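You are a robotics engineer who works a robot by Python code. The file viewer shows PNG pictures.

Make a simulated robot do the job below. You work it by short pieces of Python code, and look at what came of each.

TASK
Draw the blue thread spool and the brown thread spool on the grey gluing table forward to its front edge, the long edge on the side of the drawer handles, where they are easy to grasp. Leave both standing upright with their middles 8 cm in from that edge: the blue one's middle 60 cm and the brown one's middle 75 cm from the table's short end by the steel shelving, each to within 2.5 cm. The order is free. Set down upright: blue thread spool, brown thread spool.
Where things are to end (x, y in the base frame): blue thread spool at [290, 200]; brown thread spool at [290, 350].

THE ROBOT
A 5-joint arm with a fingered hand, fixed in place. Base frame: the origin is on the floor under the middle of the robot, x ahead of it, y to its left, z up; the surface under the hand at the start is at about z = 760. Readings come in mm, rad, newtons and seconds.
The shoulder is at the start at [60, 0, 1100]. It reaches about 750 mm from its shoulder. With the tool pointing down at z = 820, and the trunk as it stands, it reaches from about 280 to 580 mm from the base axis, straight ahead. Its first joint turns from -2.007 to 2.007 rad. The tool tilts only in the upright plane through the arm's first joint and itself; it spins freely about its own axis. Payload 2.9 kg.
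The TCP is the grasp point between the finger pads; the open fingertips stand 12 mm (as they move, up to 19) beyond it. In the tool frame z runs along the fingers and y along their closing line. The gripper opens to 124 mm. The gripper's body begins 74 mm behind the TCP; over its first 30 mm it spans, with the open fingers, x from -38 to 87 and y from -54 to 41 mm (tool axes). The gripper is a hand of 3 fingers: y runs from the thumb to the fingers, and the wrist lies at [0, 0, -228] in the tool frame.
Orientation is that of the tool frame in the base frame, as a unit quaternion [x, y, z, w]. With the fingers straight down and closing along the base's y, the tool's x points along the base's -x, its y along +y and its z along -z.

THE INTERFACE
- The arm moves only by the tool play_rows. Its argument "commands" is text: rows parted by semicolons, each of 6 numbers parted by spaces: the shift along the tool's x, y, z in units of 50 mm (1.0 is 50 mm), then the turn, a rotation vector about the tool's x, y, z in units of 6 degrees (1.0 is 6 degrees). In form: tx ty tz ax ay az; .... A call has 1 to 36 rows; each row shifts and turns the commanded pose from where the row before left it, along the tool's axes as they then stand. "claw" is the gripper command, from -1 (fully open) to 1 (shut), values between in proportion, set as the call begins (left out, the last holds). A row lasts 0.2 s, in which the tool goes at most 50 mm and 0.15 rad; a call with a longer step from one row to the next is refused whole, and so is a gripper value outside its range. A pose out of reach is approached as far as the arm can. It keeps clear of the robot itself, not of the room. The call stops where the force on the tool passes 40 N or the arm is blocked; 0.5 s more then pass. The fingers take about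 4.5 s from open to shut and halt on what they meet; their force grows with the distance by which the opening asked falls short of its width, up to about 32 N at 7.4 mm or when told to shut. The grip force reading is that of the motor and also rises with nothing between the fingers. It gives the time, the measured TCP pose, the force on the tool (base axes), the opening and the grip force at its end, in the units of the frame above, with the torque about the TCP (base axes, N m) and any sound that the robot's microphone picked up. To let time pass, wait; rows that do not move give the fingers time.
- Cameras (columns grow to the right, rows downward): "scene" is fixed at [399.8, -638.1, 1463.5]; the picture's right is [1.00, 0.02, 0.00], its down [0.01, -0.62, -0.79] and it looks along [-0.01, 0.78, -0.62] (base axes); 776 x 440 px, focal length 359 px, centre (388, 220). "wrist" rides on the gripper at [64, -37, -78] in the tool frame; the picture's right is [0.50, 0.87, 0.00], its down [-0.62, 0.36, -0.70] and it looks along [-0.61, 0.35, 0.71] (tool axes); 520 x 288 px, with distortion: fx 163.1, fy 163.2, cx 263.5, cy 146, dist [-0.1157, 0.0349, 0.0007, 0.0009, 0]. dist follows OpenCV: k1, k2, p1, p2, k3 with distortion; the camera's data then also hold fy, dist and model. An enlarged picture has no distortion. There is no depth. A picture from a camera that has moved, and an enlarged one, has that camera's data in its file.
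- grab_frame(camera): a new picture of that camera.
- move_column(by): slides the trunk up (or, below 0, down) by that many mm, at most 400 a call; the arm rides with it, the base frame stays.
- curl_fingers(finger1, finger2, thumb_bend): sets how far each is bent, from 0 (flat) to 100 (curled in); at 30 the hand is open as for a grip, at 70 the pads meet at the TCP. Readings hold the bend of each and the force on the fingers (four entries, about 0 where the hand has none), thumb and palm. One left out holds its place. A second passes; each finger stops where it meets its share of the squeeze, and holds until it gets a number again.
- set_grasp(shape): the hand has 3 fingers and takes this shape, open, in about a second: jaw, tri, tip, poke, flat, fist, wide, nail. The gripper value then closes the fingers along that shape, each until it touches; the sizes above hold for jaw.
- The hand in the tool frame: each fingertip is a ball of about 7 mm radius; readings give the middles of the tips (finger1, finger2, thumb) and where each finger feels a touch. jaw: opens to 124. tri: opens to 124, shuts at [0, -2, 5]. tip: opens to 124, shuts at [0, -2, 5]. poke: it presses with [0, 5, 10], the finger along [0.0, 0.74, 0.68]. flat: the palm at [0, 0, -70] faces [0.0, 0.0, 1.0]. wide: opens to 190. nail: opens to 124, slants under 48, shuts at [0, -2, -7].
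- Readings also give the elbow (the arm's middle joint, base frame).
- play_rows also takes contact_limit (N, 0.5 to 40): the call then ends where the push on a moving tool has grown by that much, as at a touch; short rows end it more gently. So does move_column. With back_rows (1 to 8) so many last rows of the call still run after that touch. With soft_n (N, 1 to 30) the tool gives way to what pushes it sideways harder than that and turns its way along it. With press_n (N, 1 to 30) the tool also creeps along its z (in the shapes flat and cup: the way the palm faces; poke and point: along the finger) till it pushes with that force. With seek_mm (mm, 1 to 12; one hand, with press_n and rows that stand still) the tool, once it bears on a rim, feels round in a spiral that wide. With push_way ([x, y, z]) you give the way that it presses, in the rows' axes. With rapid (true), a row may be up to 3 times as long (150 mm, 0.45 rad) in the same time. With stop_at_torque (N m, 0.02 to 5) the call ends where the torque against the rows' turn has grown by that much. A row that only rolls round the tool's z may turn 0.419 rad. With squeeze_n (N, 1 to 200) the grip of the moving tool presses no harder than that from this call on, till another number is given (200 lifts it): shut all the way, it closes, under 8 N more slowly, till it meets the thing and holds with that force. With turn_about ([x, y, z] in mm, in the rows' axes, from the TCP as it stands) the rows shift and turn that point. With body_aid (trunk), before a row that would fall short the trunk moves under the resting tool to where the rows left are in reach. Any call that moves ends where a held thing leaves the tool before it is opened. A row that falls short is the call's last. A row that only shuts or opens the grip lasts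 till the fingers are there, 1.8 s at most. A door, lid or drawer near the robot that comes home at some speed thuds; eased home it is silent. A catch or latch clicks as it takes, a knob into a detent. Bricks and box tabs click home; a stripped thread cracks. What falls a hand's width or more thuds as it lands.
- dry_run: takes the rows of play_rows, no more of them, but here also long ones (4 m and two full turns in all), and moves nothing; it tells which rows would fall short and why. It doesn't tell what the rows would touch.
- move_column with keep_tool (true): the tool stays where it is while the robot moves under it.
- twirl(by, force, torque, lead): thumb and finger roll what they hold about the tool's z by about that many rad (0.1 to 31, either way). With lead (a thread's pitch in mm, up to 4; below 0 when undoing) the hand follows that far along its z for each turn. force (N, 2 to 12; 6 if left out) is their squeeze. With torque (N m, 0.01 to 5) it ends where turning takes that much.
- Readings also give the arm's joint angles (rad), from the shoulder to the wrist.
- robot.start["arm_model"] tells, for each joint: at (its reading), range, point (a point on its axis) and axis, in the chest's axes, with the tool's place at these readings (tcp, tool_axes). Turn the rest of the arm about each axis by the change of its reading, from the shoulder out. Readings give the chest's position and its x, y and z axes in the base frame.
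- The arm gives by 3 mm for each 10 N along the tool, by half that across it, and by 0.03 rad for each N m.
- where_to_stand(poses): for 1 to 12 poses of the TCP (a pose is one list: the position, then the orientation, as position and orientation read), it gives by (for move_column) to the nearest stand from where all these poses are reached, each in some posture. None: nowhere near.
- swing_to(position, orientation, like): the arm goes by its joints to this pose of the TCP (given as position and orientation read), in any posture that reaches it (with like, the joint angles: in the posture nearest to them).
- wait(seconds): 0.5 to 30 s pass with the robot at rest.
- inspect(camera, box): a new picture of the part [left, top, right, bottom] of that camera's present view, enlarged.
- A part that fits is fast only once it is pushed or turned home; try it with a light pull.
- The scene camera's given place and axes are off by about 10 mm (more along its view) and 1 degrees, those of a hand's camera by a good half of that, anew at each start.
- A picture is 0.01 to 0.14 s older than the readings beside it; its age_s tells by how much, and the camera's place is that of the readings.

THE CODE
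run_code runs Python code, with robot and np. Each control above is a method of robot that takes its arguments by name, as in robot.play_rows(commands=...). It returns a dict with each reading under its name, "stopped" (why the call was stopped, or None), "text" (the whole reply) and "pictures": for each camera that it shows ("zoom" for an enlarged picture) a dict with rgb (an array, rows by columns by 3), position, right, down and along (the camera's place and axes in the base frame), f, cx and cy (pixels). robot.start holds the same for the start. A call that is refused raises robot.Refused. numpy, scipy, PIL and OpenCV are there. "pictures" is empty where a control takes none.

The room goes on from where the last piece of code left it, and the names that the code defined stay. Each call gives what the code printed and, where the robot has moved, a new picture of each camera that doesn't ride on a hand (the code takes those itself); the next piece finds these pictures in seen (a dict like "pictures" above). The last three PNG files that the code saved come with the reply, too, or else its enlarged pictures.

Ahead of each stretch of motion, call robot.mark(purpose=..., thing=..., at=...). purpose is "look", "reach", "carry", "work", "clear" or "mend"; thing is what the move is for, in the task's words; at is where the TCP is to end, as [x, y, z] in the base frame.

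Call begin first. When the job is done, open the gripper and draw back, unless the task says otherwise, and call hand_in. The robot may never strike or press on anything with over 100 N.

Request:
begin()

```text
The code runs in /workdir/runs/start0.
clock: 0.0
position: [206.1, 383.7, 945.0]
orientation: [0.0, 1.0, -0.001, 0.0]
ft_force: [0.4, 0.0, 0.3]
ft_torque: [0.01, 0.03, -0.02]
finger_gap: 124.0
gripper_force: 0.0
shape: jaw
bend: [30.0, 30.0, 30.0]
finger forces: [0.0, 0.1, 0.0, 0.0, 0.0, 0.1]
fingertips: [[60.0, 33.9, 4.4], [-59.3, 34.6, 5.5], [0.1, -68.6, 5.3]]
joint angles: [-1.204, 0.71, 0.0, 1.592, 0.0, 0.836, -0.367]
elbow: [137.7, 201.3, 1299.4]
trunk travel left (down, up): [-641.0, 349.0]
chest position: [-0.2, 3.7, 1101.2]
chest axes: [[1.0, -0.0002, 0.0002], [0.0002, 1.0, -0.0027], [-0.0002, 0.0027, 1.0]]
at 0 s; pictures: scene
```

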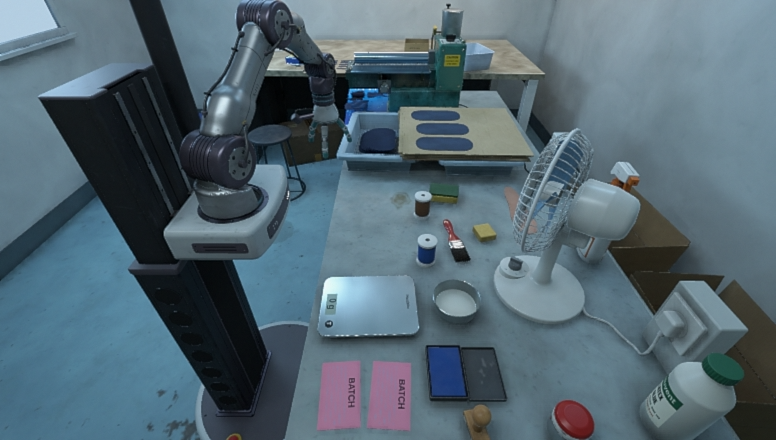

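```python
import json
s=robot.start
for k,v in s.items():
    if k not in('pictures',): print(k, v)
p=s['pictures']['scene']
print({k:v for k,v in p.items() if k!='rgb'})
from PIL import Image
r=robot.inspect(camera='scene',box=[380,170,520,290])
z=r['pictures']['zoom']; print({k:v for k,v in z.items() if k!='rgb'}, z['rgb'].shape)
Image.fromarray(z['rgb']).save('z1.png')
r=robot.inspect(camera='scene',box=[280,90,560,300])
Image.fromarray(r['pictures']['zoom']['rgb']).save('z2.png')
r=robot.grab_frame(camera='wrist')
w=r['pictures']['wrist']; print({k:v for k,v in w.items() if k!='rgb'})
Image.fromarray(w['rgb']).resize((1040,576)).save('w.png')
```

```text
stopped None
text clock: 0.0
position: [206.1, 383.7, 945.0]
orientation: [0.0, 1.0, -0.001, 0.0]
ft_force: [0.4, 0.0, 0.3]
ft_torque: [0.01, 0.03, -0.02]
finger_gap: 124.0
gripper_force: 0.0
shape: jaw
bend: [30.0, 30.0, 30.0]
finger forces: [0.0, 0.1, 0.0, 0.0, 0.0, 0.1]
fingertips: [[60.0, 33.9, 4.4], [-59.3, 34.6, 5.5], [0.1, -68.6, 5.3]]
joint angles: [-1.204, 0.71, 0.0, 1.592, 0.0, 0.836, -0.367]
elbow: [137.7, 201.3, 1299.4]
trunk travel left (down, up): [-641.0, 349.0]
chest position: [-0.2, 3.7, 1101.2]
chest axes: [[1.0, -0.0002, 0.0002], [0.0002, 1.0, -0.0027], [-0.0002, 0.0027, 1.0]]
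clock 0.0
position [206.1, 383.7, 945.0]
orientation [0.0, 1.0, -0.001, 0.0]
ft_force [0.4, 0.0, 0.3]
ft_torque [0.01, 0.03, -0.02]
finger_gap 124.0
gripper_force 0.0
shape jaw
bend [30.0, 30.0, 30.0]
finger forces [0.0, 0.1, 0.0, 0.0, 0.0, 0.1]
fingertips [[60.0, 33.9, 4.4], [-59.3, 34.6, 5.5], [0.1, -68.6, 5.3]]
joint angles [-1.204, 0.71, 0.0, 1.592, 0.0, 0.836, -0.367]
elbow [137.7, 201.3, 1299.4]
trunk travel left (down, up) [-641.0, 349.0]
chest position [-0.2, 3.7, 1101.2]
chest axes [[1.0, -0.0002, 0.0002], [0.0002, 1.0, -0.0027], [-0.0002, 0.0027, 1.0]]
arm_model {'at': [-1.20375, 0.7107, 0.0, 1.59261, 0.0, 0.83671, -0.36687], 'range': [[-1.95477, 1.95477], [-0.31416, 2.70526], [0.0, 0.0], [0.03491, 2.56563], [0.0, 0.0], [-2.00713, 2.00713], [-3.00197, 3.00197]], 'point': [[60.2, -2.7, -99.9], [60.2, -3.0, 0.1], [80.9, 50.5, 67.0], [138.0, 198.7, 201.8], [165.3, 269.5, 178.1], [206.3, 376.6, 75.5], [206.3, 376.8, 5.5]], 'axis': [[-0.0002, 0.0027, -1.0], [-0.9334, 0.3589, 0.0012], [0.0, 0.0, 0.0], [-0.9334, 0.3589, 0.0012], [0.0, 0.0, 0.0], [-0.9334, 0.3589, 0.0012], [0.0003, 0.0042, -1.0]], 'slides': [False, False, False, False, False, False, False], 'tcp': [206.4, 377.5, -152.7], 'tool_axes': [[-1.0, 0.0002, -0.0003], [0.0002, 1.0, 0.0042], [0.0003, 0.0042, -1.0]]}
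{'position': array([ 399.8, -638.1, 1463.5]), 'right': array([0.9999, 0.0162, 0.    ]), 'down': array([ 0.0101, -0.6194, -0.785 ]), 'along': array([-0.0128,  0.7849, -0.6194]), 'f': 358.6, 'cx': 388.0, 'cy': 220.0, 'age_s': 0.087}
{'position': array([ 399.8, -638.1, 1463.5]), 'right': array([0.9999, 0.0162, 0.    ]), 'down': array([ 0.0101, -0.6194, -0.785 ]), 'along': array([-0.0128,  0.7849, -0.6194]), 'f': 1314.7, 'cx': 160.7, 'cy': 183.3, 'age_s': 0.087} (440, 776, 3)
{'position': array([ 142.6,  346.4, 1024. ]), 'right': array([-0.4991,  0.8665, -0.0017]), 'down': array([0.618 , 0.3574, 0.7002]), 'along': array([ 0.6074,  0.3486, -0.7139]), 'f': 163.1, 'cx': 263.5, 'cy': 146.0, 'fy': 163.2, 'dist': array([-0.1157,  0.0349,  0.0007,  0.0009,  0.    ]), 'model': 'radial', 'age_s': 0.04}
at 0 s; pictures: z1.png, z2.png, w.png
```

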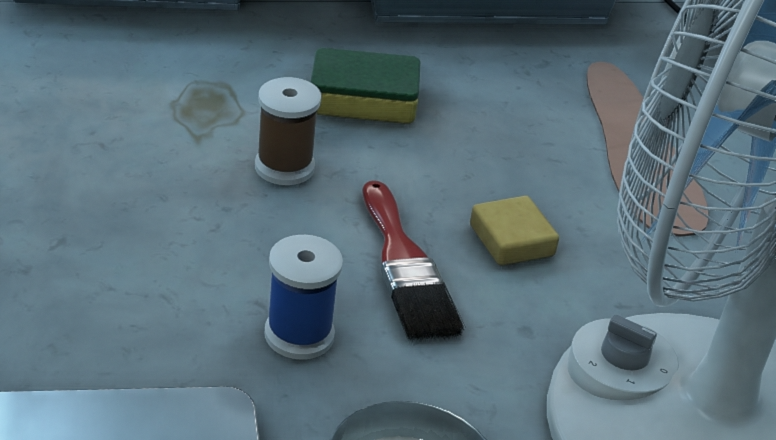

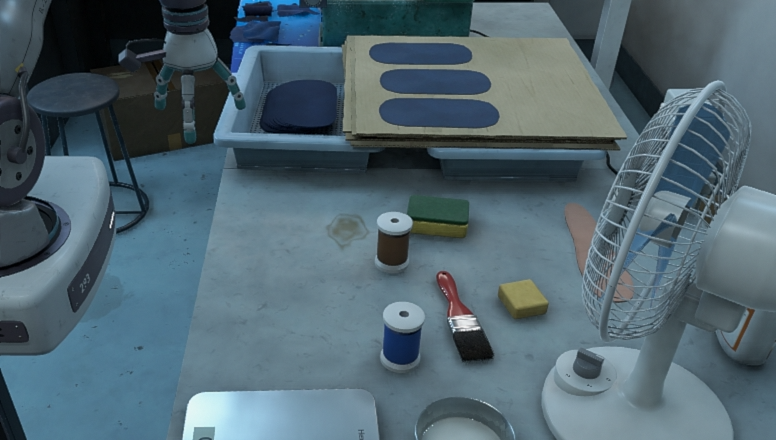

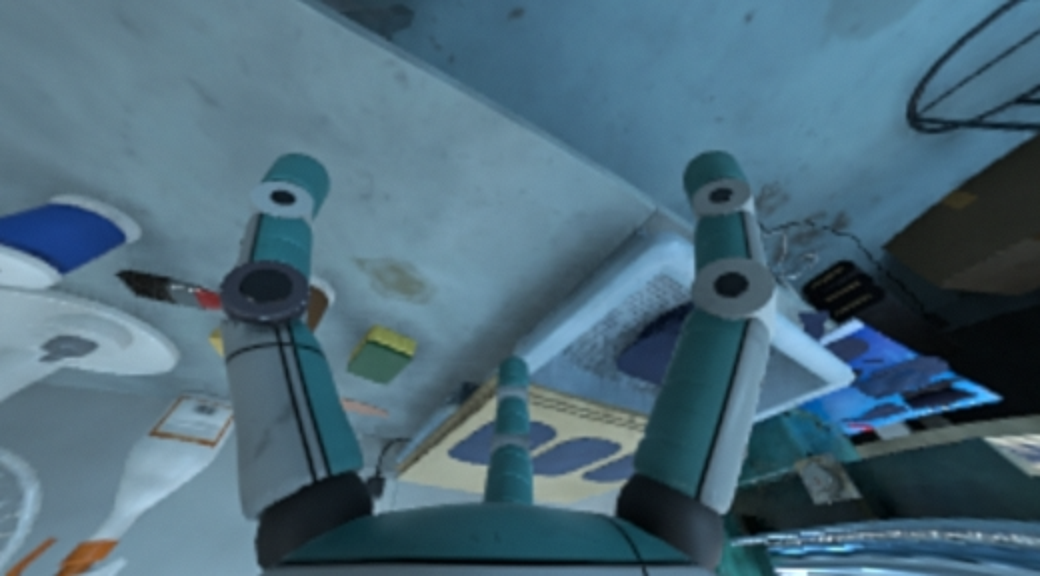

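```python
import cv2
def ray(c,u,v):
    if 'dist' in c and c.get('dist') is not None:
        K=np.array([[c['f'],0,c['cx']],[0,c.get('fy',c['f']),c['cy']],[0,0,1]])
        x,y=cv2.undistortPointsIter(np.array([[[u,v]]],float),K,np.array(c['dist']),None,None,(3,100,1e-9))[0,0]
    else:
        x,y=(u-c['cx'])/c['f'],(v-c['cy'])/c['f']
    d=np.array(c['along'])+x*np.array(c['right'])+y*np.array(c['down'])
    return np.array(c['position']),d/np.linalg.norm(d)
def onz(c,u,v,z):
    o,d=ray(c,u,v); return o+d*(z-o[2])/d[2]
def proj(c,P):
    q=np.array(P,float)-c['position']; x,y,zz=q@c['right'],q@c['down'],q@c['along']
    x/=zz;y/=zz
    if c.get('dist') is not None:
        k1,k2,p1,p2,k3=c['dist']; r2=x*x+y*y; s=1+k1*r2+k2*r2*r2+k3*r2**3
        x,y=x*s+2*p1*x*y+p2*(r2+2*x*x), y*s+p1*(r2+2*y*y)+2*p2*x*y
    return np.array([c['cx']+c['f']*x,c['cy']+c.get('fy',c['f'])*y])
Z={}
for n,b in dict(blue=[385,226,470,274],brown=[380,181,465,229],hand=[270,100,400,174]).items():
    Z[n]=robot.inspect(camera='scene',box=b)['pictures']['zoom']
    print(n,{k:v for k,v in Z[n].items() if k in('f','cx','cy')})
    Image.fromarray(Z[n]['rgb']).save(n+'.png')
```

```text
blue {'f': 3273.4, 'cx': 27.4, 'cy': -53.9}
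brown {'f': 3273.4, 'cx': 73.0, 'cy': 356.9}
hand {'f': 2131.9, 'cx': 703.1, 'cy': 713.5}
at 0 s; pictures: blue.png, brown.png, hand.png
```

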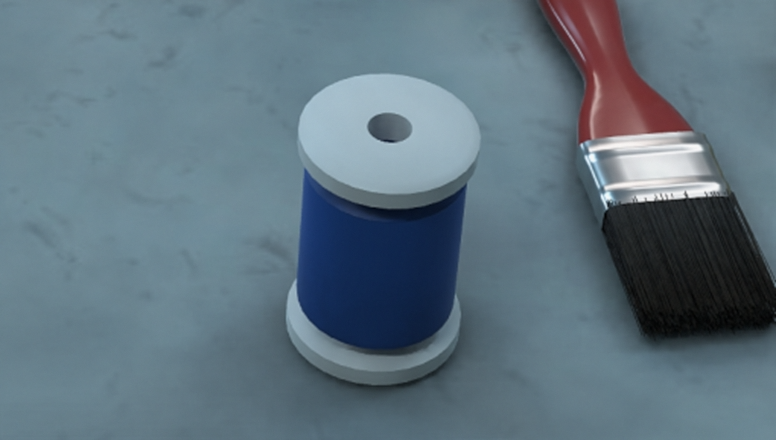

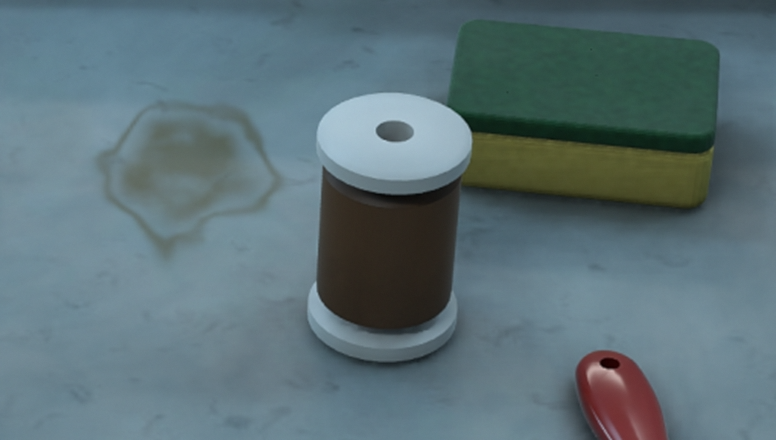

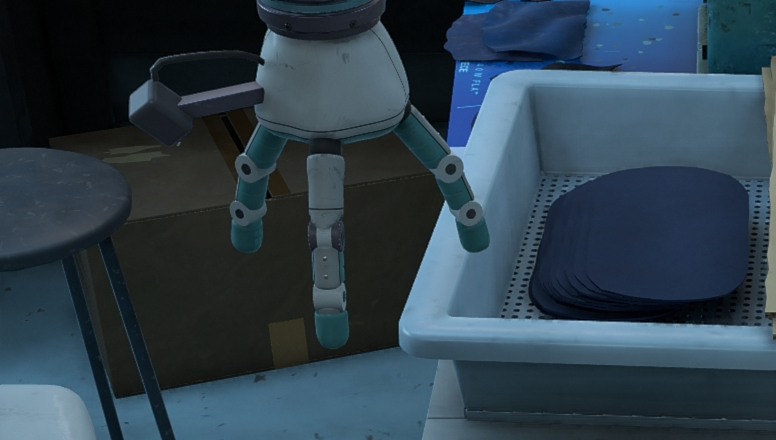

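```python
from scipy.spatial.transform import Rotation as Rot
P0=np.array(s['position']);R0=Rot.from_quat(s['orientation'])
for t in s['fingertips']:
    P=P0+R0.apply(t); print(P, proj(Z['hand'],P))
# seen: f1 (246,238) f2 (475,238) thumb (332,333)
for n,top,botc,wl,wr in (('blue',(389.5,131),(373,326),(286,326),(460,326)),('brown',(394.5,134),(382,318),(307,318),(457,318))):
    c=Z[n]; B=onz(c,*botc,760); print(n,B,np.linalg.norm(onz(c,*wl,762)-onz(c,*wr,762)))
    for h in (810,820,830,840): print(h,onz(c,*top,h))
S=s['pictures']['scene']
for uv in ((341,170),(318,280),(287,435)): print(onz(S,*uv,760))
print('wrist edge',onz(w,300/2,0,760),onz(w,640/2,215/2,760),onz(w,320/2,0,760),onz(w,660/2,205/2,760))
print('stain',onz(w,392/2,278/2,760),onz(Z['brown'],185,170,760))
print('tray',onz(Z['hand'],402,325,840),onz(Z['hand'],465,420,760),onz(Z['hand'],430,420,760))
r=robot.inspect(camera='wrist',box=[0,70,230,210]); WZ=r['pictures']['zoom']
Image.fromarray(WZ['rgb']).resize((1040,576)).save('wz.png'); print({k:v for k,v in WZ.items() if k!='rgb'},WZ['rgb'].shape)
```

```text
[146.1        417.59113221 940.53220887] [266.73119573 259.87489784]
[265.4        418.28893081 939.43081107] [486.72878857 262.77912105]
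[206.         315.08953721 939.83721046] [349.42346245 353.97560824]
blue [492.81380595  69.57873349 760.        ] 52.483714886376475
810 [496.66044056 102.00639793 810.        ]
820 [495.17826091  90.68112788 820.        ]
830 [493.69608125  79.35585783 830.        ]
840 [492.21390159  68.03058777 840.        ]
brown [493.74409143 277.25404501 760.        ] 52.69298573342801
810 [497.62460804 318.767027   810.        ]
820 [496.12767448 304.12483837 820.        ]
830 [494.63074092 289.48264974 830.        ]
840 [493.13380736 274.84046111 840.        ]
[199.40509882 560.92808016 760.        ]
[206.48788854  -2.67138792 760.        ]
[ 213.69259576 -374.1552198   760.        ]
wrist edge [213.72743753 219.53604204 760.        ] [227.00006794 516.38164012 760.        ] [207.45366553 230.75221953 760.        ] [209.35522842 525.04292428 760.        ]
stain [423.38499264 334.55295681 760.        ] [425.30995218 366.89085425 760.        ]
tray [195.78967337 534.01727292 840.        ] [226.63321025 556.61910435 760.        ] [204.04811986 556.25318929 760.        ]
{'position': array([ 142.6,  346.4, 1024. ]), 'right': array([-0.4991,  0.8665, -0.0017]), 'down': array([0.618 , 0.3574, 0.7002]), 'along': array([ 0.6074,  0.3486, -0.7139]), 'f': 306.0, 'cx': 551.4, 'cy': 157.4, 'age_s': 0.04} (289, 520, 3)
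at 0 s; pictures: wz.png
```

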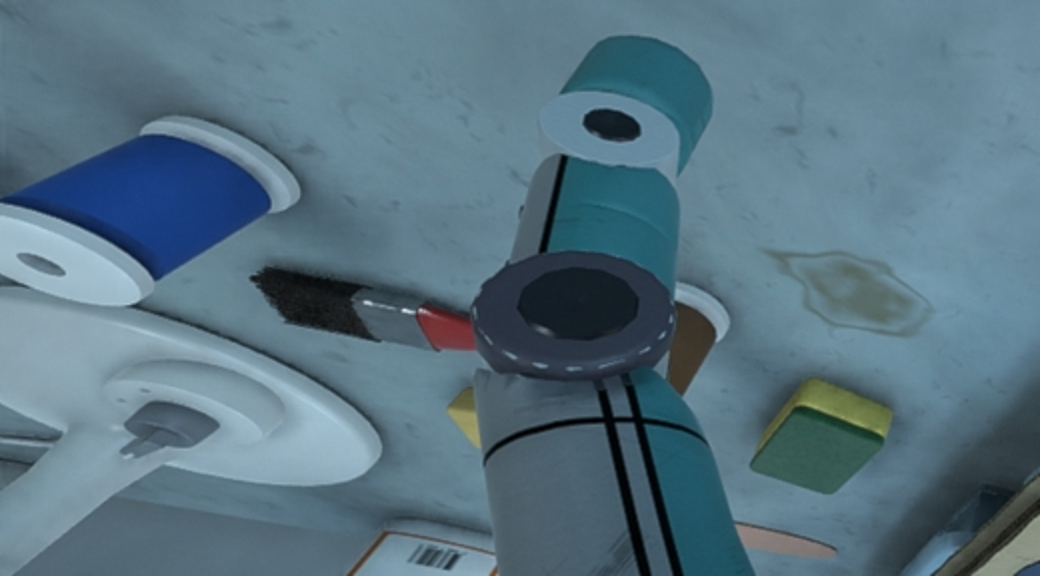

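```python
WZ2=robot.inspect(camera='wrist',box=[130,115,270,200])['pictures']['zoom']
Image.fromarray(WZ2['rgb']).resize((WZ2['rgb'].shape[1]*2,WZ2['rgb'].shape[0]*2),Image.BICUBIC).save('wz2.png'); print(WZ2['rgb'].shape)
WZ3=robot.inspect(camera='wrist',box=[100,0,420,190])['pictures']['zoom']
Image.fromarray(WZ3['rgb']).resize((WZ3['rgb'].shape[1]*2,WZ3['rgb'].shape[0]*2),Image.BICUBIC).save('wz3.png'); print(WZ3['rgb'].shape)
Z['near']=robot.inspect(camera='scene',box=[390,215,610,340])['pictures']['zoom']
Image.fromarray(Z['near']['rgb']).save('near.png')
```

```text
(289, 520, 3)
(289, 520, 3)
at 0 s; pictures: wz2.png, wz3.png, near.png
```

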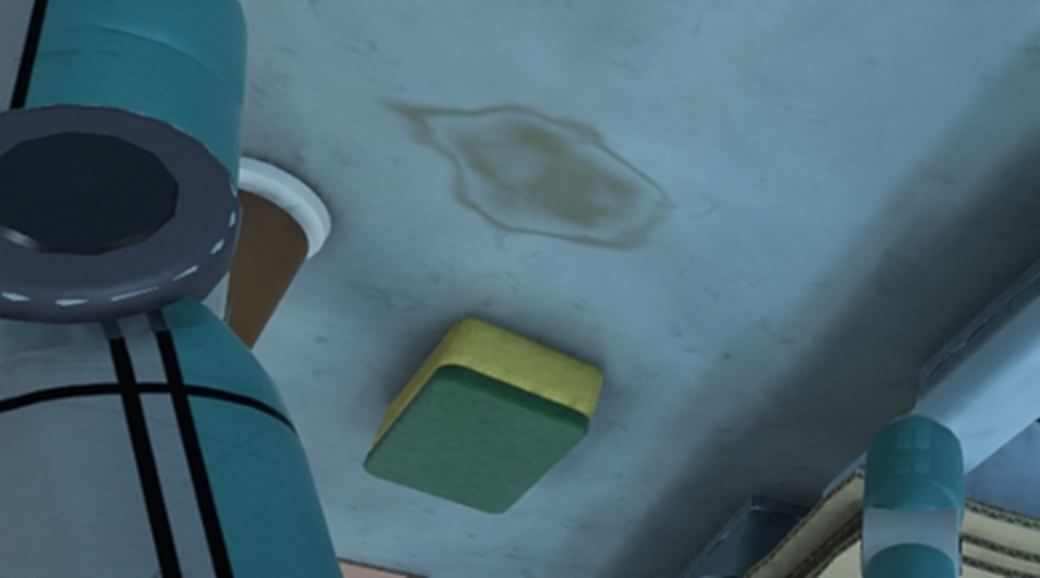

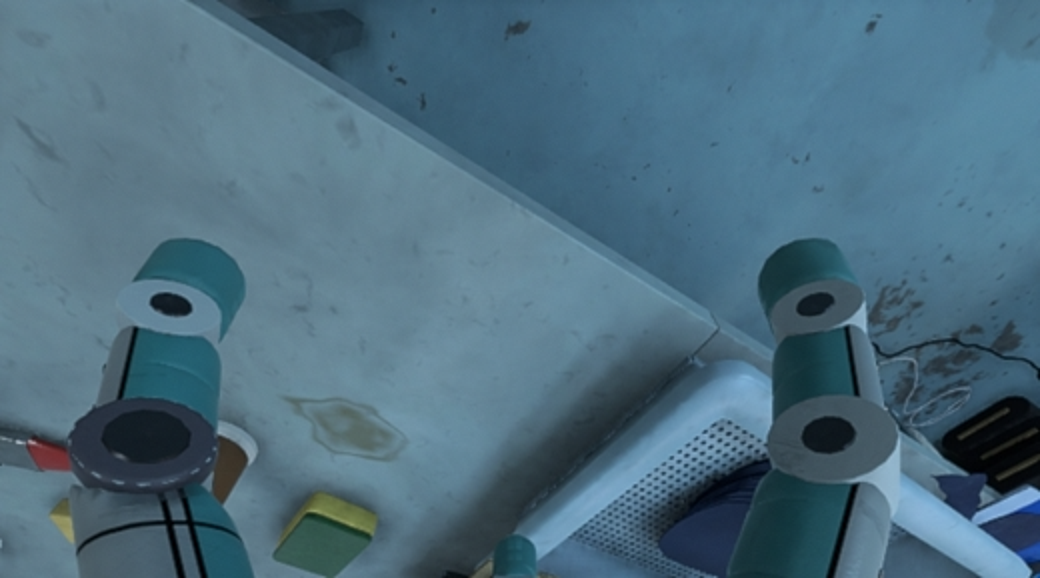

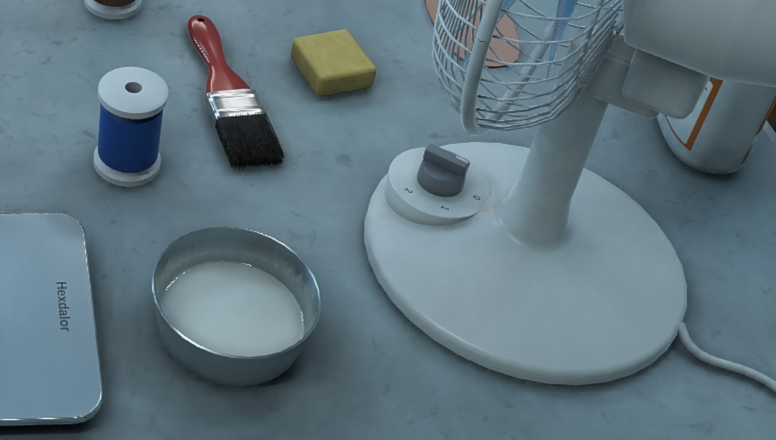

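```python
from scipy.optimize import least_squares
def corr(c,e):
    c=dict(c); M=np.array([c['right'],c['down'],c['along']]).T
    M2=M@Rot.from_rotvec(e[3:6]).as_matrix()
    c['position']=np.array(c['position'])+M@e[:3]; c['right'],c['down'],c['along']=M2.T; return c
h=lambda u,v:(u/2,v/2)
# observations: (camera kind, camera, point name, uv, sigma px)
obs=[('s',Z['brown'],'st1',(165,243),3),('w',WZ2,'st1',h(412,112),2),
('s',Z['brown'],'st2',(275,182),3),('w',WZ2,'st2',h(503,231),2),
('s',Z['brown'],'st3',(238,110),4),('w',WZ2,'st3',h(638,242),3),
('s',Z['brown'],'sp1',(716,45),3),('w',WZ2,'sp1',h(499,512),2),
('s',Z['brown'],'sp2',(712,137),4),('w',WZ2,'sp2',h(367,469),2),
('s',Z['brown'],'sp3',(464,23),4),('w',WZ2,'sp3',h(584,430),2),
('s',Z['hand'],'seam',(429,418),2),('w',WZ3,'seam',h(718,327),1.5),
('s',Z['blue'],'bt',(389.5,127.5),1.5),('w',WZ,'bt',h(41,264),1),
('s',Z['blue'],'bb',(372.5,326),3),
('s',Z['brown'],'nt',(394.5,131),1.5),('s',Z['brown'],'nb',(382,318),3),
('s',Z['hand'],'f1',(247,238),3),('s',Z['hand'],'f2',(475,238),3),('s',Z['hand'],'th',(332,333),3)]
edge=[('w',WZ3,h(187,0)),('w',WZ3,h(718,327)),('w',WZ3,h(500,193)),('s',Z['hand'],(429,418)),('s',S,(318,280)),('s',S,(286,435))]
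def pts(x):
    zt=x[12]; d=dict(bt=[x[13],x[14],zt+x[15]],bb=[x[13],x[14],zt],nt=[x[16],x[17],zt+x[18]],nb=[x[16],x[17],zt])
    i=19
    for n in('st1','st2','st3','seam'): d[n]=[x[i],x[i+1],zt]; i+=2
    for n in('sp1','sp2','sp3'): d[n]=[x[i],x[i+1],x[33]]; i+=2
    for n,t in zip(('f1','f2','th'),s['fingertips']): d[n]=P0+R0.apply(t)
    return d
def res(x):
    E={'s':x[:6],'w':x[6:12]}; d=pts(x); r=[]
    for k,c,n,uv,sg in obs: r+=list((proj(corr(c,E[k]),d[n])-uv)/sg)
    for k,c,uv in edge: r.append((onz(corr(c,E[k]),*uv,x[12])[0]-210)/4)
    r+=list(x[:3]/[7,7,12])+list(x[3:6]/0.012)+list(x[6:9]/4)+list(x[9:12]/0.007)+[(x[12]-760)/4]
    return np.array(r)
x0=np.r_[np.zeros(12),760,500,55,78,500,260,78,420,300,460,330,440,380,210,540,610,410,610,350,520,410,790]
f=least_squares(res,x0,x_scale='jac'); x=f.x; np.set_printoptions(precision=3,suppress=True,linewidth=150)
sd=np.sqrt(np.diag(np.linalg.inv(f.jac.T@f.jac)))
print(x[:19],sd[:19],f.cost,res(x),sep='\n'); print(pts(x))
Cn=corr(Z['near'],x[:6])
print('bowl',onz(Cn,236,292,805),onz(Cn,152,285,805),onz(Cn,225,227,805))
print('brush',onz(Cn,232,167,765),onz(Cn,208,95,770),onz(Cn,198,18,770))
print('fan base',onz(Cn,527,260,775),onz(Cn,365,230,770))
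for zz in (900,950,1000,1050): print('cage',zz,onz(Cn,433,40,zz),onz(Cn,470,132,zz))
print('scale',onz(Cn,78,215,780))
```

```text
[  1.004   0.97   15.127  -0.009   0.001   0.013   3.768   1.08   -3.596  -0.004   0.001  -0.001 759.147 491.353  57.285  78.796 493.944 257.784
  78.014]
[4.377 5.027 9.293 0.005 0.004 0.004 3.172 2.15  2.517 0.005 0.006 0.004 2.655 2.662 4.138 1.327 2.57  4.157 1.517]
7.517459988010943
[-0.02   0.503  0.318  0.124  0.462 -0.652 -0.111 -1.098 -0.537 -0.449 -0.774  0.982 -0.154  0.078 -0.102  0.549 -0.137  0.133 -0.025  0.365  0.189
  0.231  0.246 -0.295 -0.175  0.285  0.089  0.449 -0.173  0.032  0.016  0.132  0.258  0.066 -0.084 -0.005  0.175  0.011  0.826 -0.014 -0.689  0.025
  0.778 -0.304  0.802  0.603  0.734  0.745  0.013  0.305  0.143  0.139  1.261 -0.738  0.099  1.078  0.942  0.27  -0.899 -0.526  0.172 -0.106 -0.213]
{'bt': [np.float64(491.35253047368184), np.float64(57.28486317957627), np.float64(837.9426090768186)], 'bb': [np.float64(491.35253047368184), np.float64(57.28486317957627), np.float64(759.1466124989669)], 'nt': [np.float64(493.94426339727295), np.float64(257.784498310299), np.float64(837.1608696597827)], 'nb': [np.float64(493.94426339727295), np.float64(257.784498310299), np.float64(759.1466124989669)], 'st1': [np.float64(419.9303210981409), np.float64(300.23773902185684), np.float64(759.1466124989669)], 'st2': [np.float64(460.8951144766794), np.float64(338.9988812709944), np.float64(759.1466124989669)], 'st3': [np.float64(447.6581820852658), np.float64(385.0005360885837), np.float64(759.1466124989669)], 'seam': [np.float64(213.0105181076581), np.float64(534.0078092836758), np.float64(759.1466124989669)], 'sp1': [np.float64(622.8899655491206), np.float64(382.80734877359686), np.float64(787.8270908575878)], 'sp2': [np.float64(612.8806103530696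), np.float64(323.8868675286992), np.float64(787.8270908575878)], 'sp3': [np.float64(532.2740752358643), np.float64(397.74440362261134), np.float64(787.8270908575878)], 'f1': array([146.1  , 417.591, 940.532]), 'f2': array([265.4  , 418.289, 939.431]), 'th': array([206.   , 315.09 , 939.837])}
bowl [ 546.722 -102.826  805.   ] [493.207 -97.106 805.   ] [547.141 -47.43  805.   ]
brush [569.595  48.408 765.   ] [560.377 123.794 770.   ] [564.052 222.233 770.   ]
fan base [757.513 -50.951 775.   ] [654.161 -19.098 770.   ]
cage 900 [689.898  36.095 900.   ] [689.322 -53.838 900.   ]
cage 950 [663.76  -23.803 950.   ] [ 663.236 -105.609  950.   ]
cage 1000 [ 637.622  -83.7   1000.   ] [ 637.15  -157.381 1000.   ]
cage 1050 [ 611.484 -143.597 1050.   ] [ 611.064 -209.152 1050.   ]
scale [449.815 -13.656 780.   ]
at 0 s; pictures: none, as the robot has not moved
```

```python
ES=x[:6].copy(); EW=x[6:12].copy()
cur=s
def smooth(pts_,rad):
    pts_=[np.array(p,float) for p in pts_]; out=[pts_[0]]
    for i in range(1,len(pts_)-1):
        a,b,c=pts_[i-1:i+2]; la,lc=np.linalg.norm(a-b),np.linalg.norm(c-b)
        ra=min(rad,la*(1 if i==1 else .5)); rc=min(rad,lc*(1 if i==len(pts_)-2 else .5))
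        p,q=b+(a-b)/la*ra,b+(c-b)/lc*rc
        out+=[(1-t)**2*p+2*t*(1-t)*b+t*t*q for t in np.linspace(0,1,20)]
    out.append(pts_[-1]); return np.array(out)
def rows(way,start=None,vmax=38,rad=40,nmin=3):
    st=start or cur; p0=np.array(st['position']); R=Rot.from_quat(st['orientation'])
    C=smooth([p0]+list(way),rad); L=np.r_[0,np.cumsum(np.linalg.norm(np.diff(C,axis=0),axis=1))]
    n=nmin
    while True:
        k=np.arange(n)+.5; v=np.minimum(1,np.minimum(k,n-k)/3+.05); v*=L[-1]/v.sum()
        if v.max()<=vmax: break
        n+=1
    ss=np.r_[0,np.cumsum(v)]; Q=np.array([np.interp(ss,L,C[:,i]) for i in range(3)]).T
    return '; '.join('%.4f %.4f %.4f 0 0 0'%tuple(R.inv().apply(d)/50) for d in np.diff(Q,axis=0))
def show(r):
    for k in('stopped','clock','position','orientation','ft_force','finger_gap','gripper_force','finger forces','fingertips'): print(k,r.get(k))
print(robot.dry_run(commands=rows([[470,81,915],[491,57,885],[491,57,805]],vmax=48))['text'])
q=[0,1,0,0]
print(robot.where_to_stand(poses=[[491,57,885]+q,[491,57,805]+q,[290,200,805]+q,[290,200,890]+q,[494,258,890]+q,[494,258,805]+q,[290,350,805]+q,[290,350,920]+q])['text'])
print(robot.dry_run(commands='; '.join('%.3f %.3f %.3f 0 0 0'%tuple(R0.inv().apply(d)/50) for d in np.diff(np.array([P0,[491,57,885],[491,57,805],[491,57,835],[290,200,835],[290,200,805],[290,200,885],[494,258,885],[494,258,805],[494,258,835],[290,350,835],[290,350,805],[290,350,930]]),axis=0)))['text'])
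```

```text
every row is in reach
fingertips at the last pose, as now bent (base frame): [[432.0, 89.0, 800.0], [550.0, 89.0, 800.0], [491.0, -14.0, 800.0]]
by: None
every row is in reach
fingertips at the last pose, as now bent (base frame): [[231.0, 382.0, 925.0], [349.0, 382.0, 925.0], [290.0, 279.0, 925.0]]
at 0 s; pictures: scene
```

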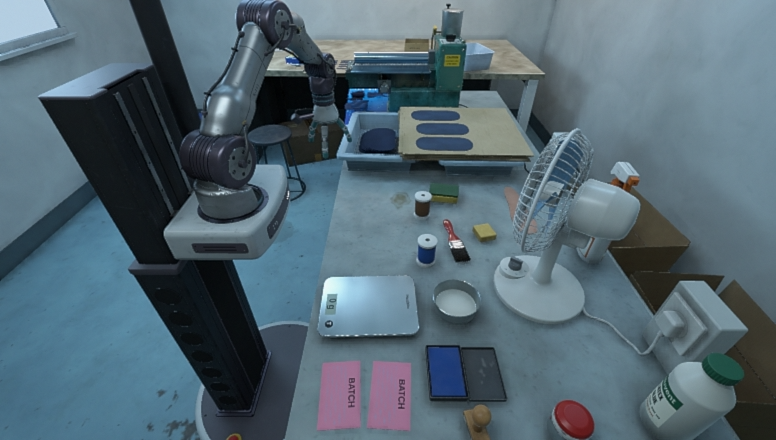

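```python
robot.mark(purpose='reach',thing='blue thread spool',at=[491,57,805])
cur=robot.play_rows(commands=rows([[491,57,915],[491,57,878]],rad=45)); show(cur)
W1=robot.grab_frame(camera='wrist')['pictures']['wrist']
Image.fromarray(W1['rgb']).resize((1040,576),Image.BICUBIC).save('w.png')
Z['b2']=robot.inspect(camera='scene',box=[340,170,530,280])['pictures']['zoom']
Image.fromarray(Z['b2']['rgb']).save('b2.png')
print(proj(corr(W1,EW),[491,57,838])*2,proj(W1,[491,57,838])*2)
```

```text
stopped None
clock 4.0
position [490.4, 53.8, 876.9]
orientation [0.0, 1.0, -0.001, 0.0]
ft_force [1.1, 0.1, -0.2]
finger_gap 124.0
gripper_force 0.1
finger forces [0.0, 0.0, 0.0, 0.0, 0.0, 0.1]
fingertips [[60.0, 33.9, 4.4], [-59.3, 34.6, 5.5], [0.1, -68.6, 5.3]]
[523.908 222.324] [533.125 224.317]
at 4 s; pictures: scene, w.png, b2.png
```

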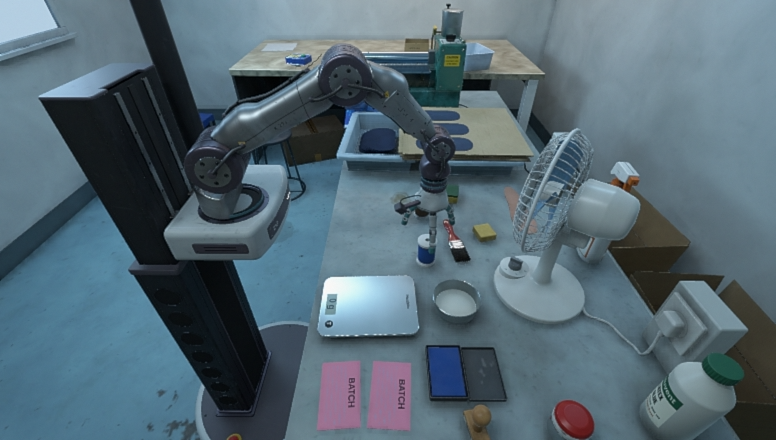

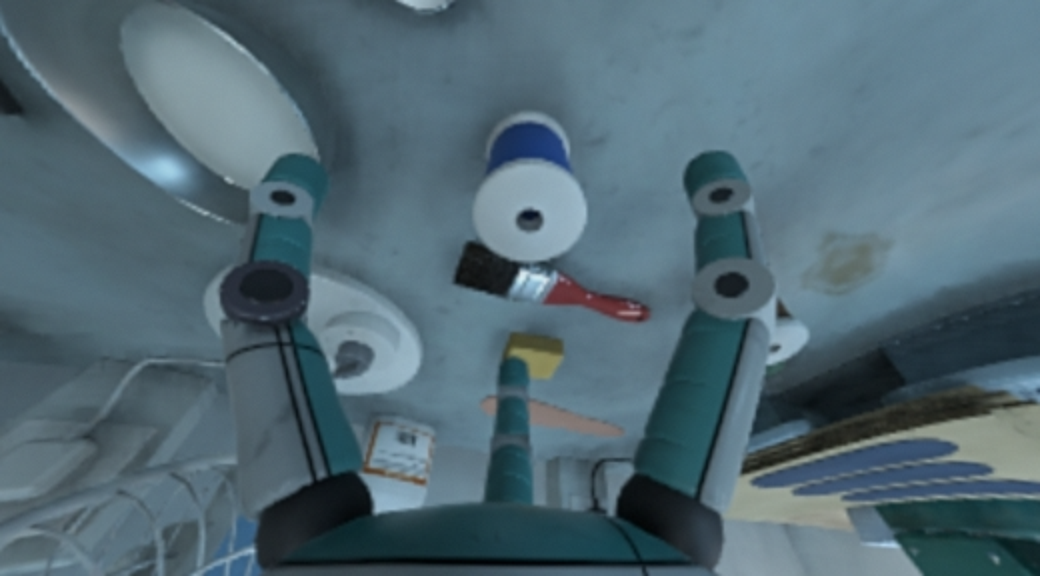

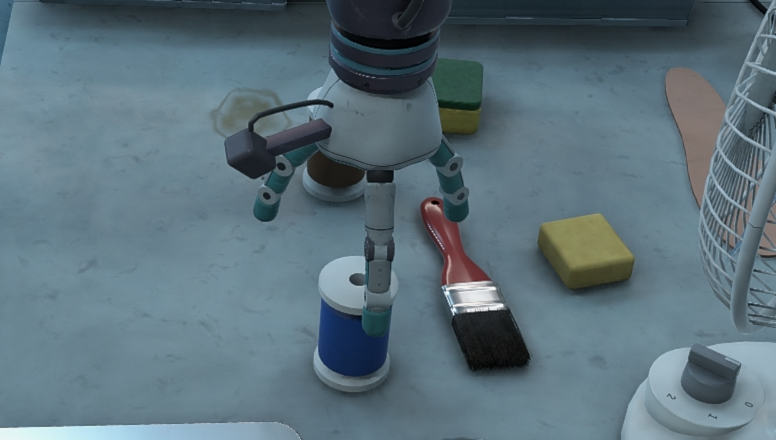

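```python
P1=np.array(cur['position']);R1=Rot.from_quat(cur['orientation'])
known={n:P1+R1.apply(t) for n,t in zip(('g1','g2','gt'),cur['fingertips'])}
pts0=pts
def pts(x): d=pts0(x); d.update(known); return d
obs+=[('s',Z['b2'],'g1',(265,210),2),('s',Z['b2'],'g2',(456,210),2),('s',Z['b2'],'gt',(376,323),2),('w',W1,'bt',h(529.5,219),.5),('w',W1,'nt',h(773,347),1)]
f=least_squares(res,x,x_scale='jac'); x=f.x
sd=np.sqrt(np.diag(np.linalg.inv(f.jac.T@f.jac)))
print(x[:19],sd[:19],f.cost,res(x),sep='\n')
print(onz(W1,*h(529.5,219),838))
```

```text
[ -0.875   2.623  25.891  -0.006   0.001   0.014   5.226   2.519  -4.137  -0.002   0.006   0.004 759.098 488.686  61.077  78.031 491.477 261.166
  76.836]
[3.604 3.661 3.64  0.004 0.004 0.003 1.998 1.2   2.211 0.005 0.003 0.002 2.082 0.79  2.525 1.036 0.921 3.195 1.296]
10.211763223555812
[ 0.048  0.556  0.397  0.02   0.552 -0.64  -0.039 -1.276 -0.458 -0.454 -0.711  0.81  -0.126 -0.02  -0.149  0.411 -0.133  0.009 -0.097  0.327  0.31
  0.155  0.281 -0.552 -0.259 -0.007 -0.174  0.369 -0.176 -0.008  0.037  0.236  0.334  0.15  -0.156  0.339  0.23  -0.185  0.473  0.013 -0.383 -0.002
  0.681 -0.208  0.732  0.082 -0.69   0.087 -0.336 -0.333  0.01  -0.099  0.317  0.809  0.459  0.373  0.445  0.596 -0.09   0.227 -0.125  0.375  2.158
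 -0.466  0.11   1.14   1.306  0.63  -1.034 -0.263  0.83   0.571 -0.225]
[489.502  54.356 838.   ]
at 4 s; pictures: none, as the robot has not moved
```

```python
cur=robot.play_rows(commands=rows([[489,59,804]],vmax=22),claw=-0.5); show(cur)
if not cur['stopped']:
    cur=robot.play_rows(commands='0 0 0 0 0 0',claw=1,squeeze_n=12); show(cur); print(cur['text'])
W2=robot.grab_frame(camera='wrist')['pictures']['wrist']
Image.fromarray(W2['rgb']).resize((1040,576),Image.BICUBIC).save('w.png')
Z['b3']=robot.inspect(camera='scene',box=[360,195,500,275])['pictures']['zoom']
Image.fromarray(Z['b3']['rgb']).save('b2.png')
```

```text
stopped None
clock 5.7
position [489.2, 60.2, 805.6]
orientation [0.0, 1.0, -0.001, 0.0]
ft_force [0.2, -0.2, 0.6]
finger_gap 90.9
gripper_force 0.0
finger forces [0.0, 0.0, 0.0, 0.0, 0.0, 0.1]
fingertips [[45.7, 26.1, 5.0], [-46.5, 25.9, 4.7], [0.7, -52.2, 4.8]]
stopped None
clock 9.2
position [489.2, 60.1, 805.6]
orientation [0.0, 1.0, -0.001, 0.0]
ft_force [0.6, 0.0, 0.0]
finger_gap 24.3
gripper_force 12.6
finger forces [11.4, 11.6, 0.1, 0.0, 8.9, 0.0]
fingertips [[17.2, 10.5, 5.4], [-17.3, 10.2, 5.4], [0.0, -14.4, 3.9]]
clock: 9.2
position: [489.2, 60.1, 805.6]
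orientation: [0.0, 1.0, -0.001, 0.0]
ft_force: [0.6, 0.0, 0.0]
mean force: [0.06, 0.02, 0.01]
ft_torque: [0.0, 0.03, -0.02]
finger_gap: 24.3
gripper_force: 12.6
shape: jaw
bend: [61.0, 61.0, 64.0]
finger forces: [11.4, 11.6, 0.1, 0.0, 8.9, 0.0]
fingertips: [[17.2, 10.5, 5.4], [-17.3, 10.2, 5.4], [0.0, -14.4, 3.9]]
touch: [[13.9, 9.0, 4.4], [-14.1, 8.9, 5.0], [-0.5, -11.4, 3.4]]
joint angles: [-0.136, 1.107, 0.0, 1.438, 0.0, 0.597, -1.435]
elbow: [330.3, 39.2, 1201.9]
joints allow a turn about the tool's z of: [4.363, -1.571]
trunk travel left (down, up): [-641.0, 349.0]
chest position: [0.5, 0.8, 1099.5]
chest axes: [[1.0, 0.0, -0.0012], [0.0, 1.0, -0.0014], [0.0012, 0.0014, 1.0]]
at 9 s; pictures: scene, w.png, b2.png
```

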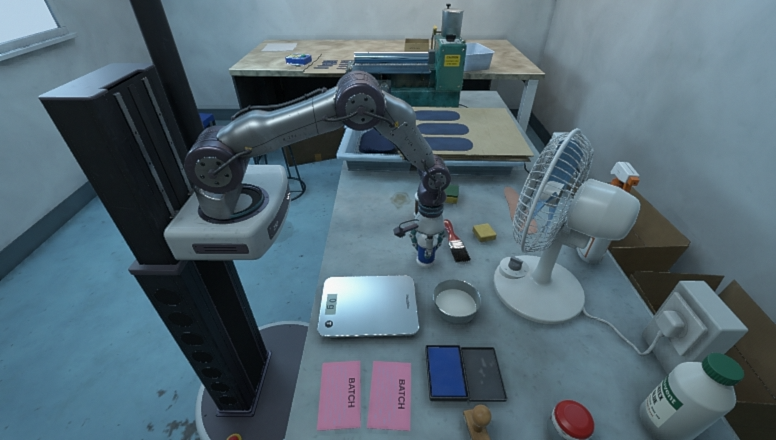

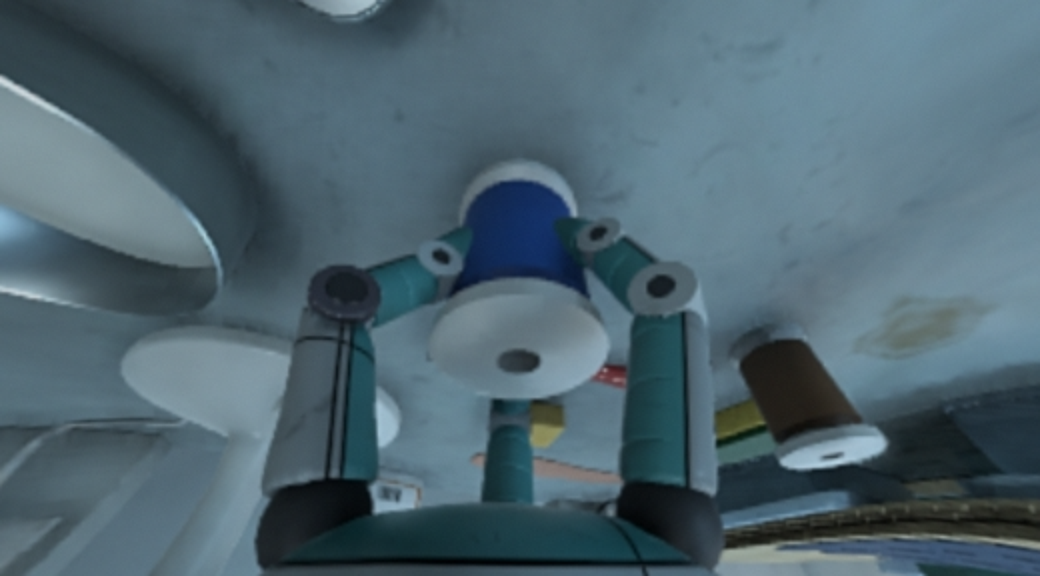

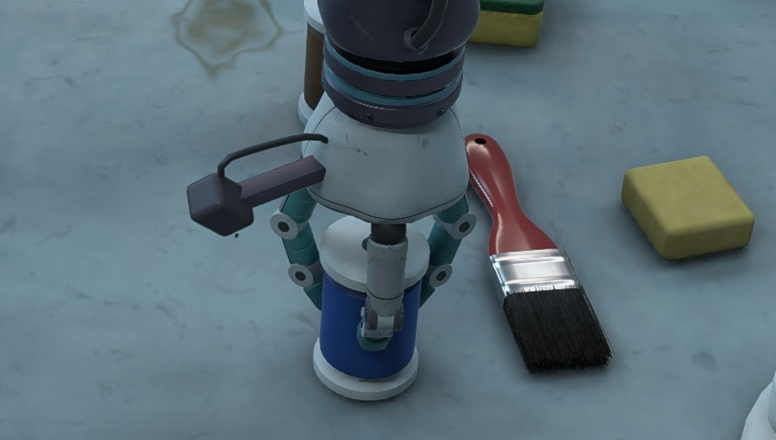

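```python
robot.mark(purpose='carry',thing='blue thread spool',at=[290,196.5,805.5])
cur=robot.play_rows(commands=rows([[489,60,840],[290,196.5,840],[290,196.5,812]],vmax=30,rad=28)); show(cur); print(cur['touch'])
W3=robot.grab_frame(camera='wrist')['pictures']['wrist']
Image.fromarray(W3['rgb']).resize((1040,576),Image.BICUBIC).save('w.png')
Z['b4']=robot.inspect(camera='scene',box=[290,165,440,250])['pictures']['zoom']
Image.fromarray(Z['b4']['rgb']).save('b2.png')
```

```text
stopped None
clock 12.3
position [288.2, 196.4, 811.5]
orientation [0.0, 1.0, -0.001, 0.0]
ft_force [0.8, 0.2, -1.0]
finger_gap 24.4
gripper_force 12.4
finger forces [12.9, 13.1, 0.1, 0.0, 8.2, 0.0]
fingertips [[17.2, 10.5, 5.4], [-17.3, 10.2, 5.4], [0.0, -14.4, 3.9]]
[[15.0, 9.4, 5.3], [-14.0, 9.3, 4.6], [-0.4, -11.3, 4.2]]
at 12 s; pictures: scene, w.png, b2.png
```

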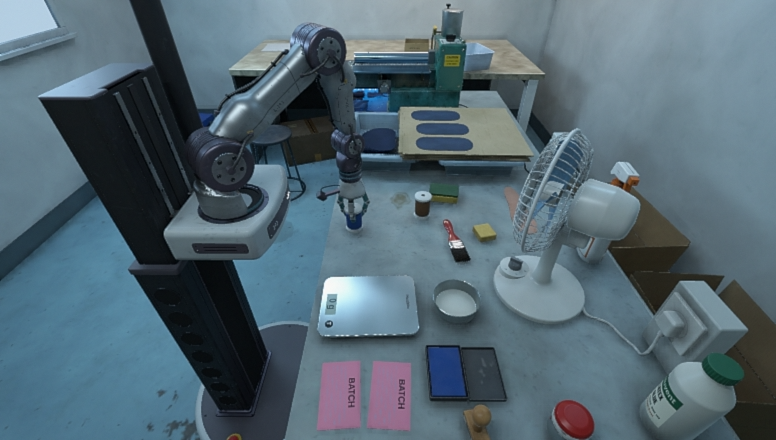

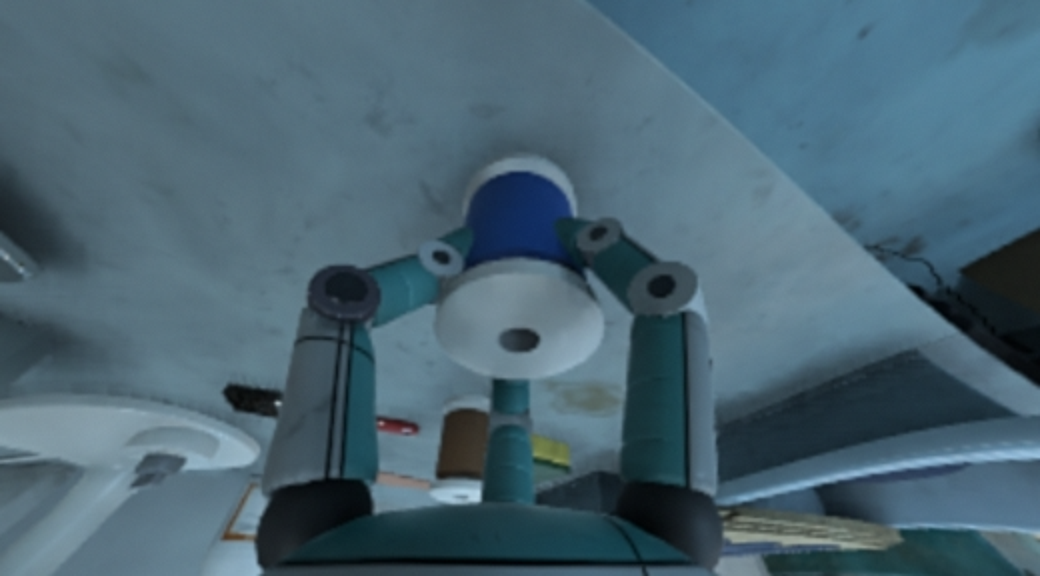

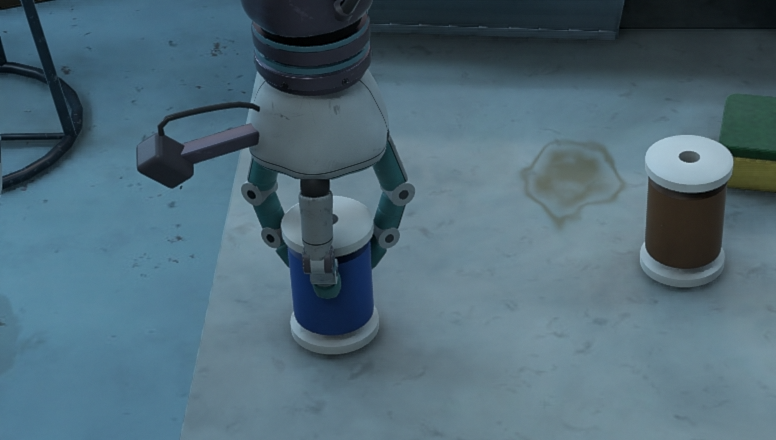

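```python
cur=robot.play_rows(commands='; '.join(['0 0 0.03 0 0 0']*5),contact_limit=2.5); show(cur)
W4=robot.grab_frame(camera='wrist')['pictures']['wrist']
Image.fromarray(W4['rgb']).resize((1040,576),Image.BICUBIC).save('w.png')
obs+=[('w',W2,'nt',h(833,455),.7),('w',W3,'nt',h(461,495),.7)]
f=least_squares(res,x,x_scale='jac'); x=f.x; print(x[:19],f.cost)
```

```text
stopped stopped in row 5: the force on the tool changed by as much as was asked; the commanded pose now lies on the row's line, as far along as the tool got
clock 13.8
position [291.2, 197.6, 808.3]
orientation [0.0, 1.0, -0.001, 0.0]
ft_force [-0.6, 0.5, -0.9]
finger_gap 24.4
gripper_force 12.4
finger forces [12.7, 12.7, 0.1, 0.0, 7.0, 0.1]
fingertips [[17.2, 10.5, 5.4], [-17.3, 10.2, 5.4], [0.0, -14.4, 3.9]]
[ -2.125   3.38   25.897  -0.005   0.003   0.013   5.115   2.067  -4.29   -0.004   0.005   0.004 759.423 488.587  60.652  78.166 491.719 262.384
  75.719] 12.92844152777682
at 14 s; pictures: scene, w.png
```

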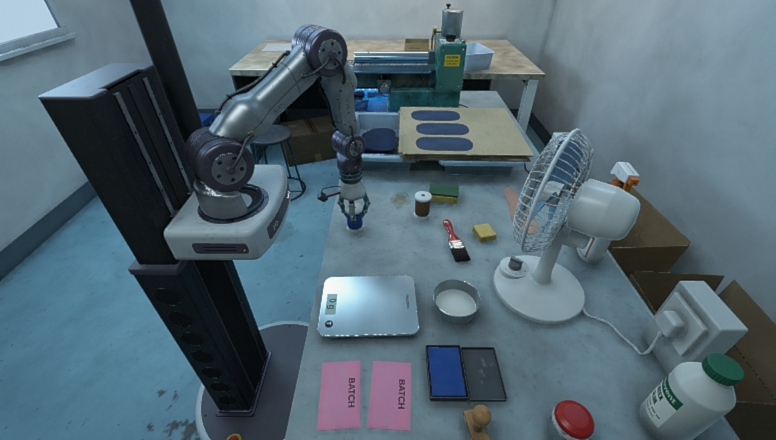

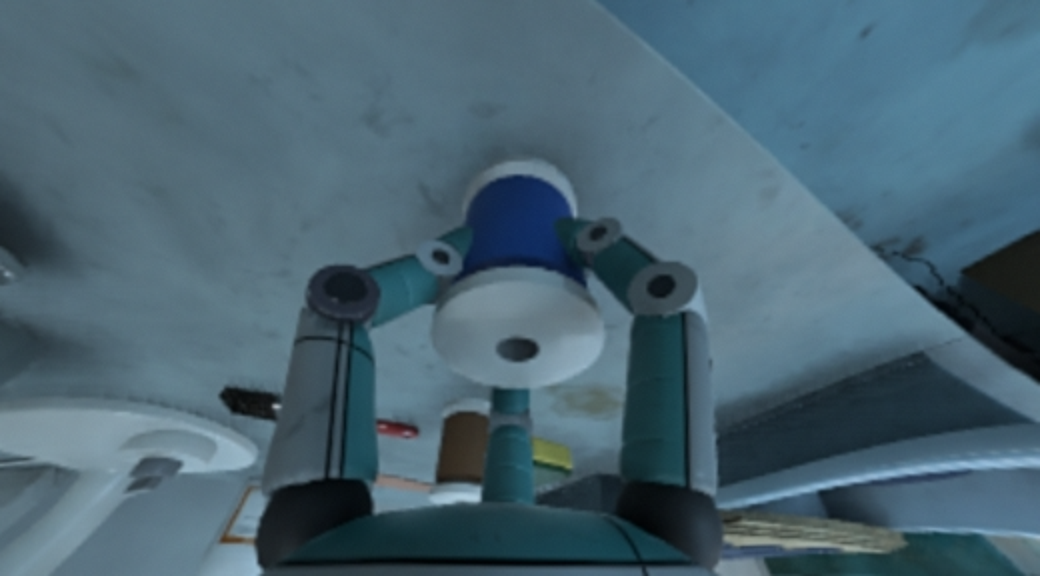

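```python
robot.mark(purpose='clear',thing='blue thread spool',at=[291,199,870])
cur=robot.play_rows(commands='0 0 0 0 0 0',claw=-0.5); show(cur)
if cur['finger_gap']>80 and not cur['stopped']:
    robot.mark(purpose='reach',thing='brown thread spool',at=[492,262,809])
    cur=robot.play_rows(commands=rows([[291,200,892],[492,262,892],[492,262,809]],vmax=32,rad=32)); show(cur)
W5=robot.grab_frame(camera='wrist')['pictures']['wrist']
Image.fromarray(W5['rgb']).resize((1040,576),Image.BICUBIC).save('w.png')
Z['b5']=robot.inspect(camera='scene',box=[320,155,480,245])['pictures']['zoom']
Image.fromarray(Z['b5']['rgb']).save('b2.png')
```

```text
stopped None
clock 15.3
position [289.8, 198.1, 808.8]
orientation [0.0, 1.0, -0.001, 0.0]
ft_force [0.7, 0.1, 0.0]
finger_gap 90.6
gripper_force 0.1
finger forces [0.0, 0.0, 0.1, 0.0, 0.1, 0.0]
fingertips [[46.2, 27.5, 4.9], [-46.0, 26.4, 5.4], [0.7, -53.3, 5.0]]
stopped None
clock 18.6
position [494.7, 258.8, 808.8]
orientation [0.0, 1.0, -0.001, 0.0]
ft_force [0.6, -0.5, -0.1]
finger_gap 90.6
gripper_force 0.1
finger forces [0.0, 0.0, 0.1, 0.0, 0.0, 0.0]
fingertips [[46.2, 27.5, 4.9], [-46.0, 26.4, 5.4], [0.7, -53.3, 5.0]]
at 19 s; pictures: scene, w.png, b2.png
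```

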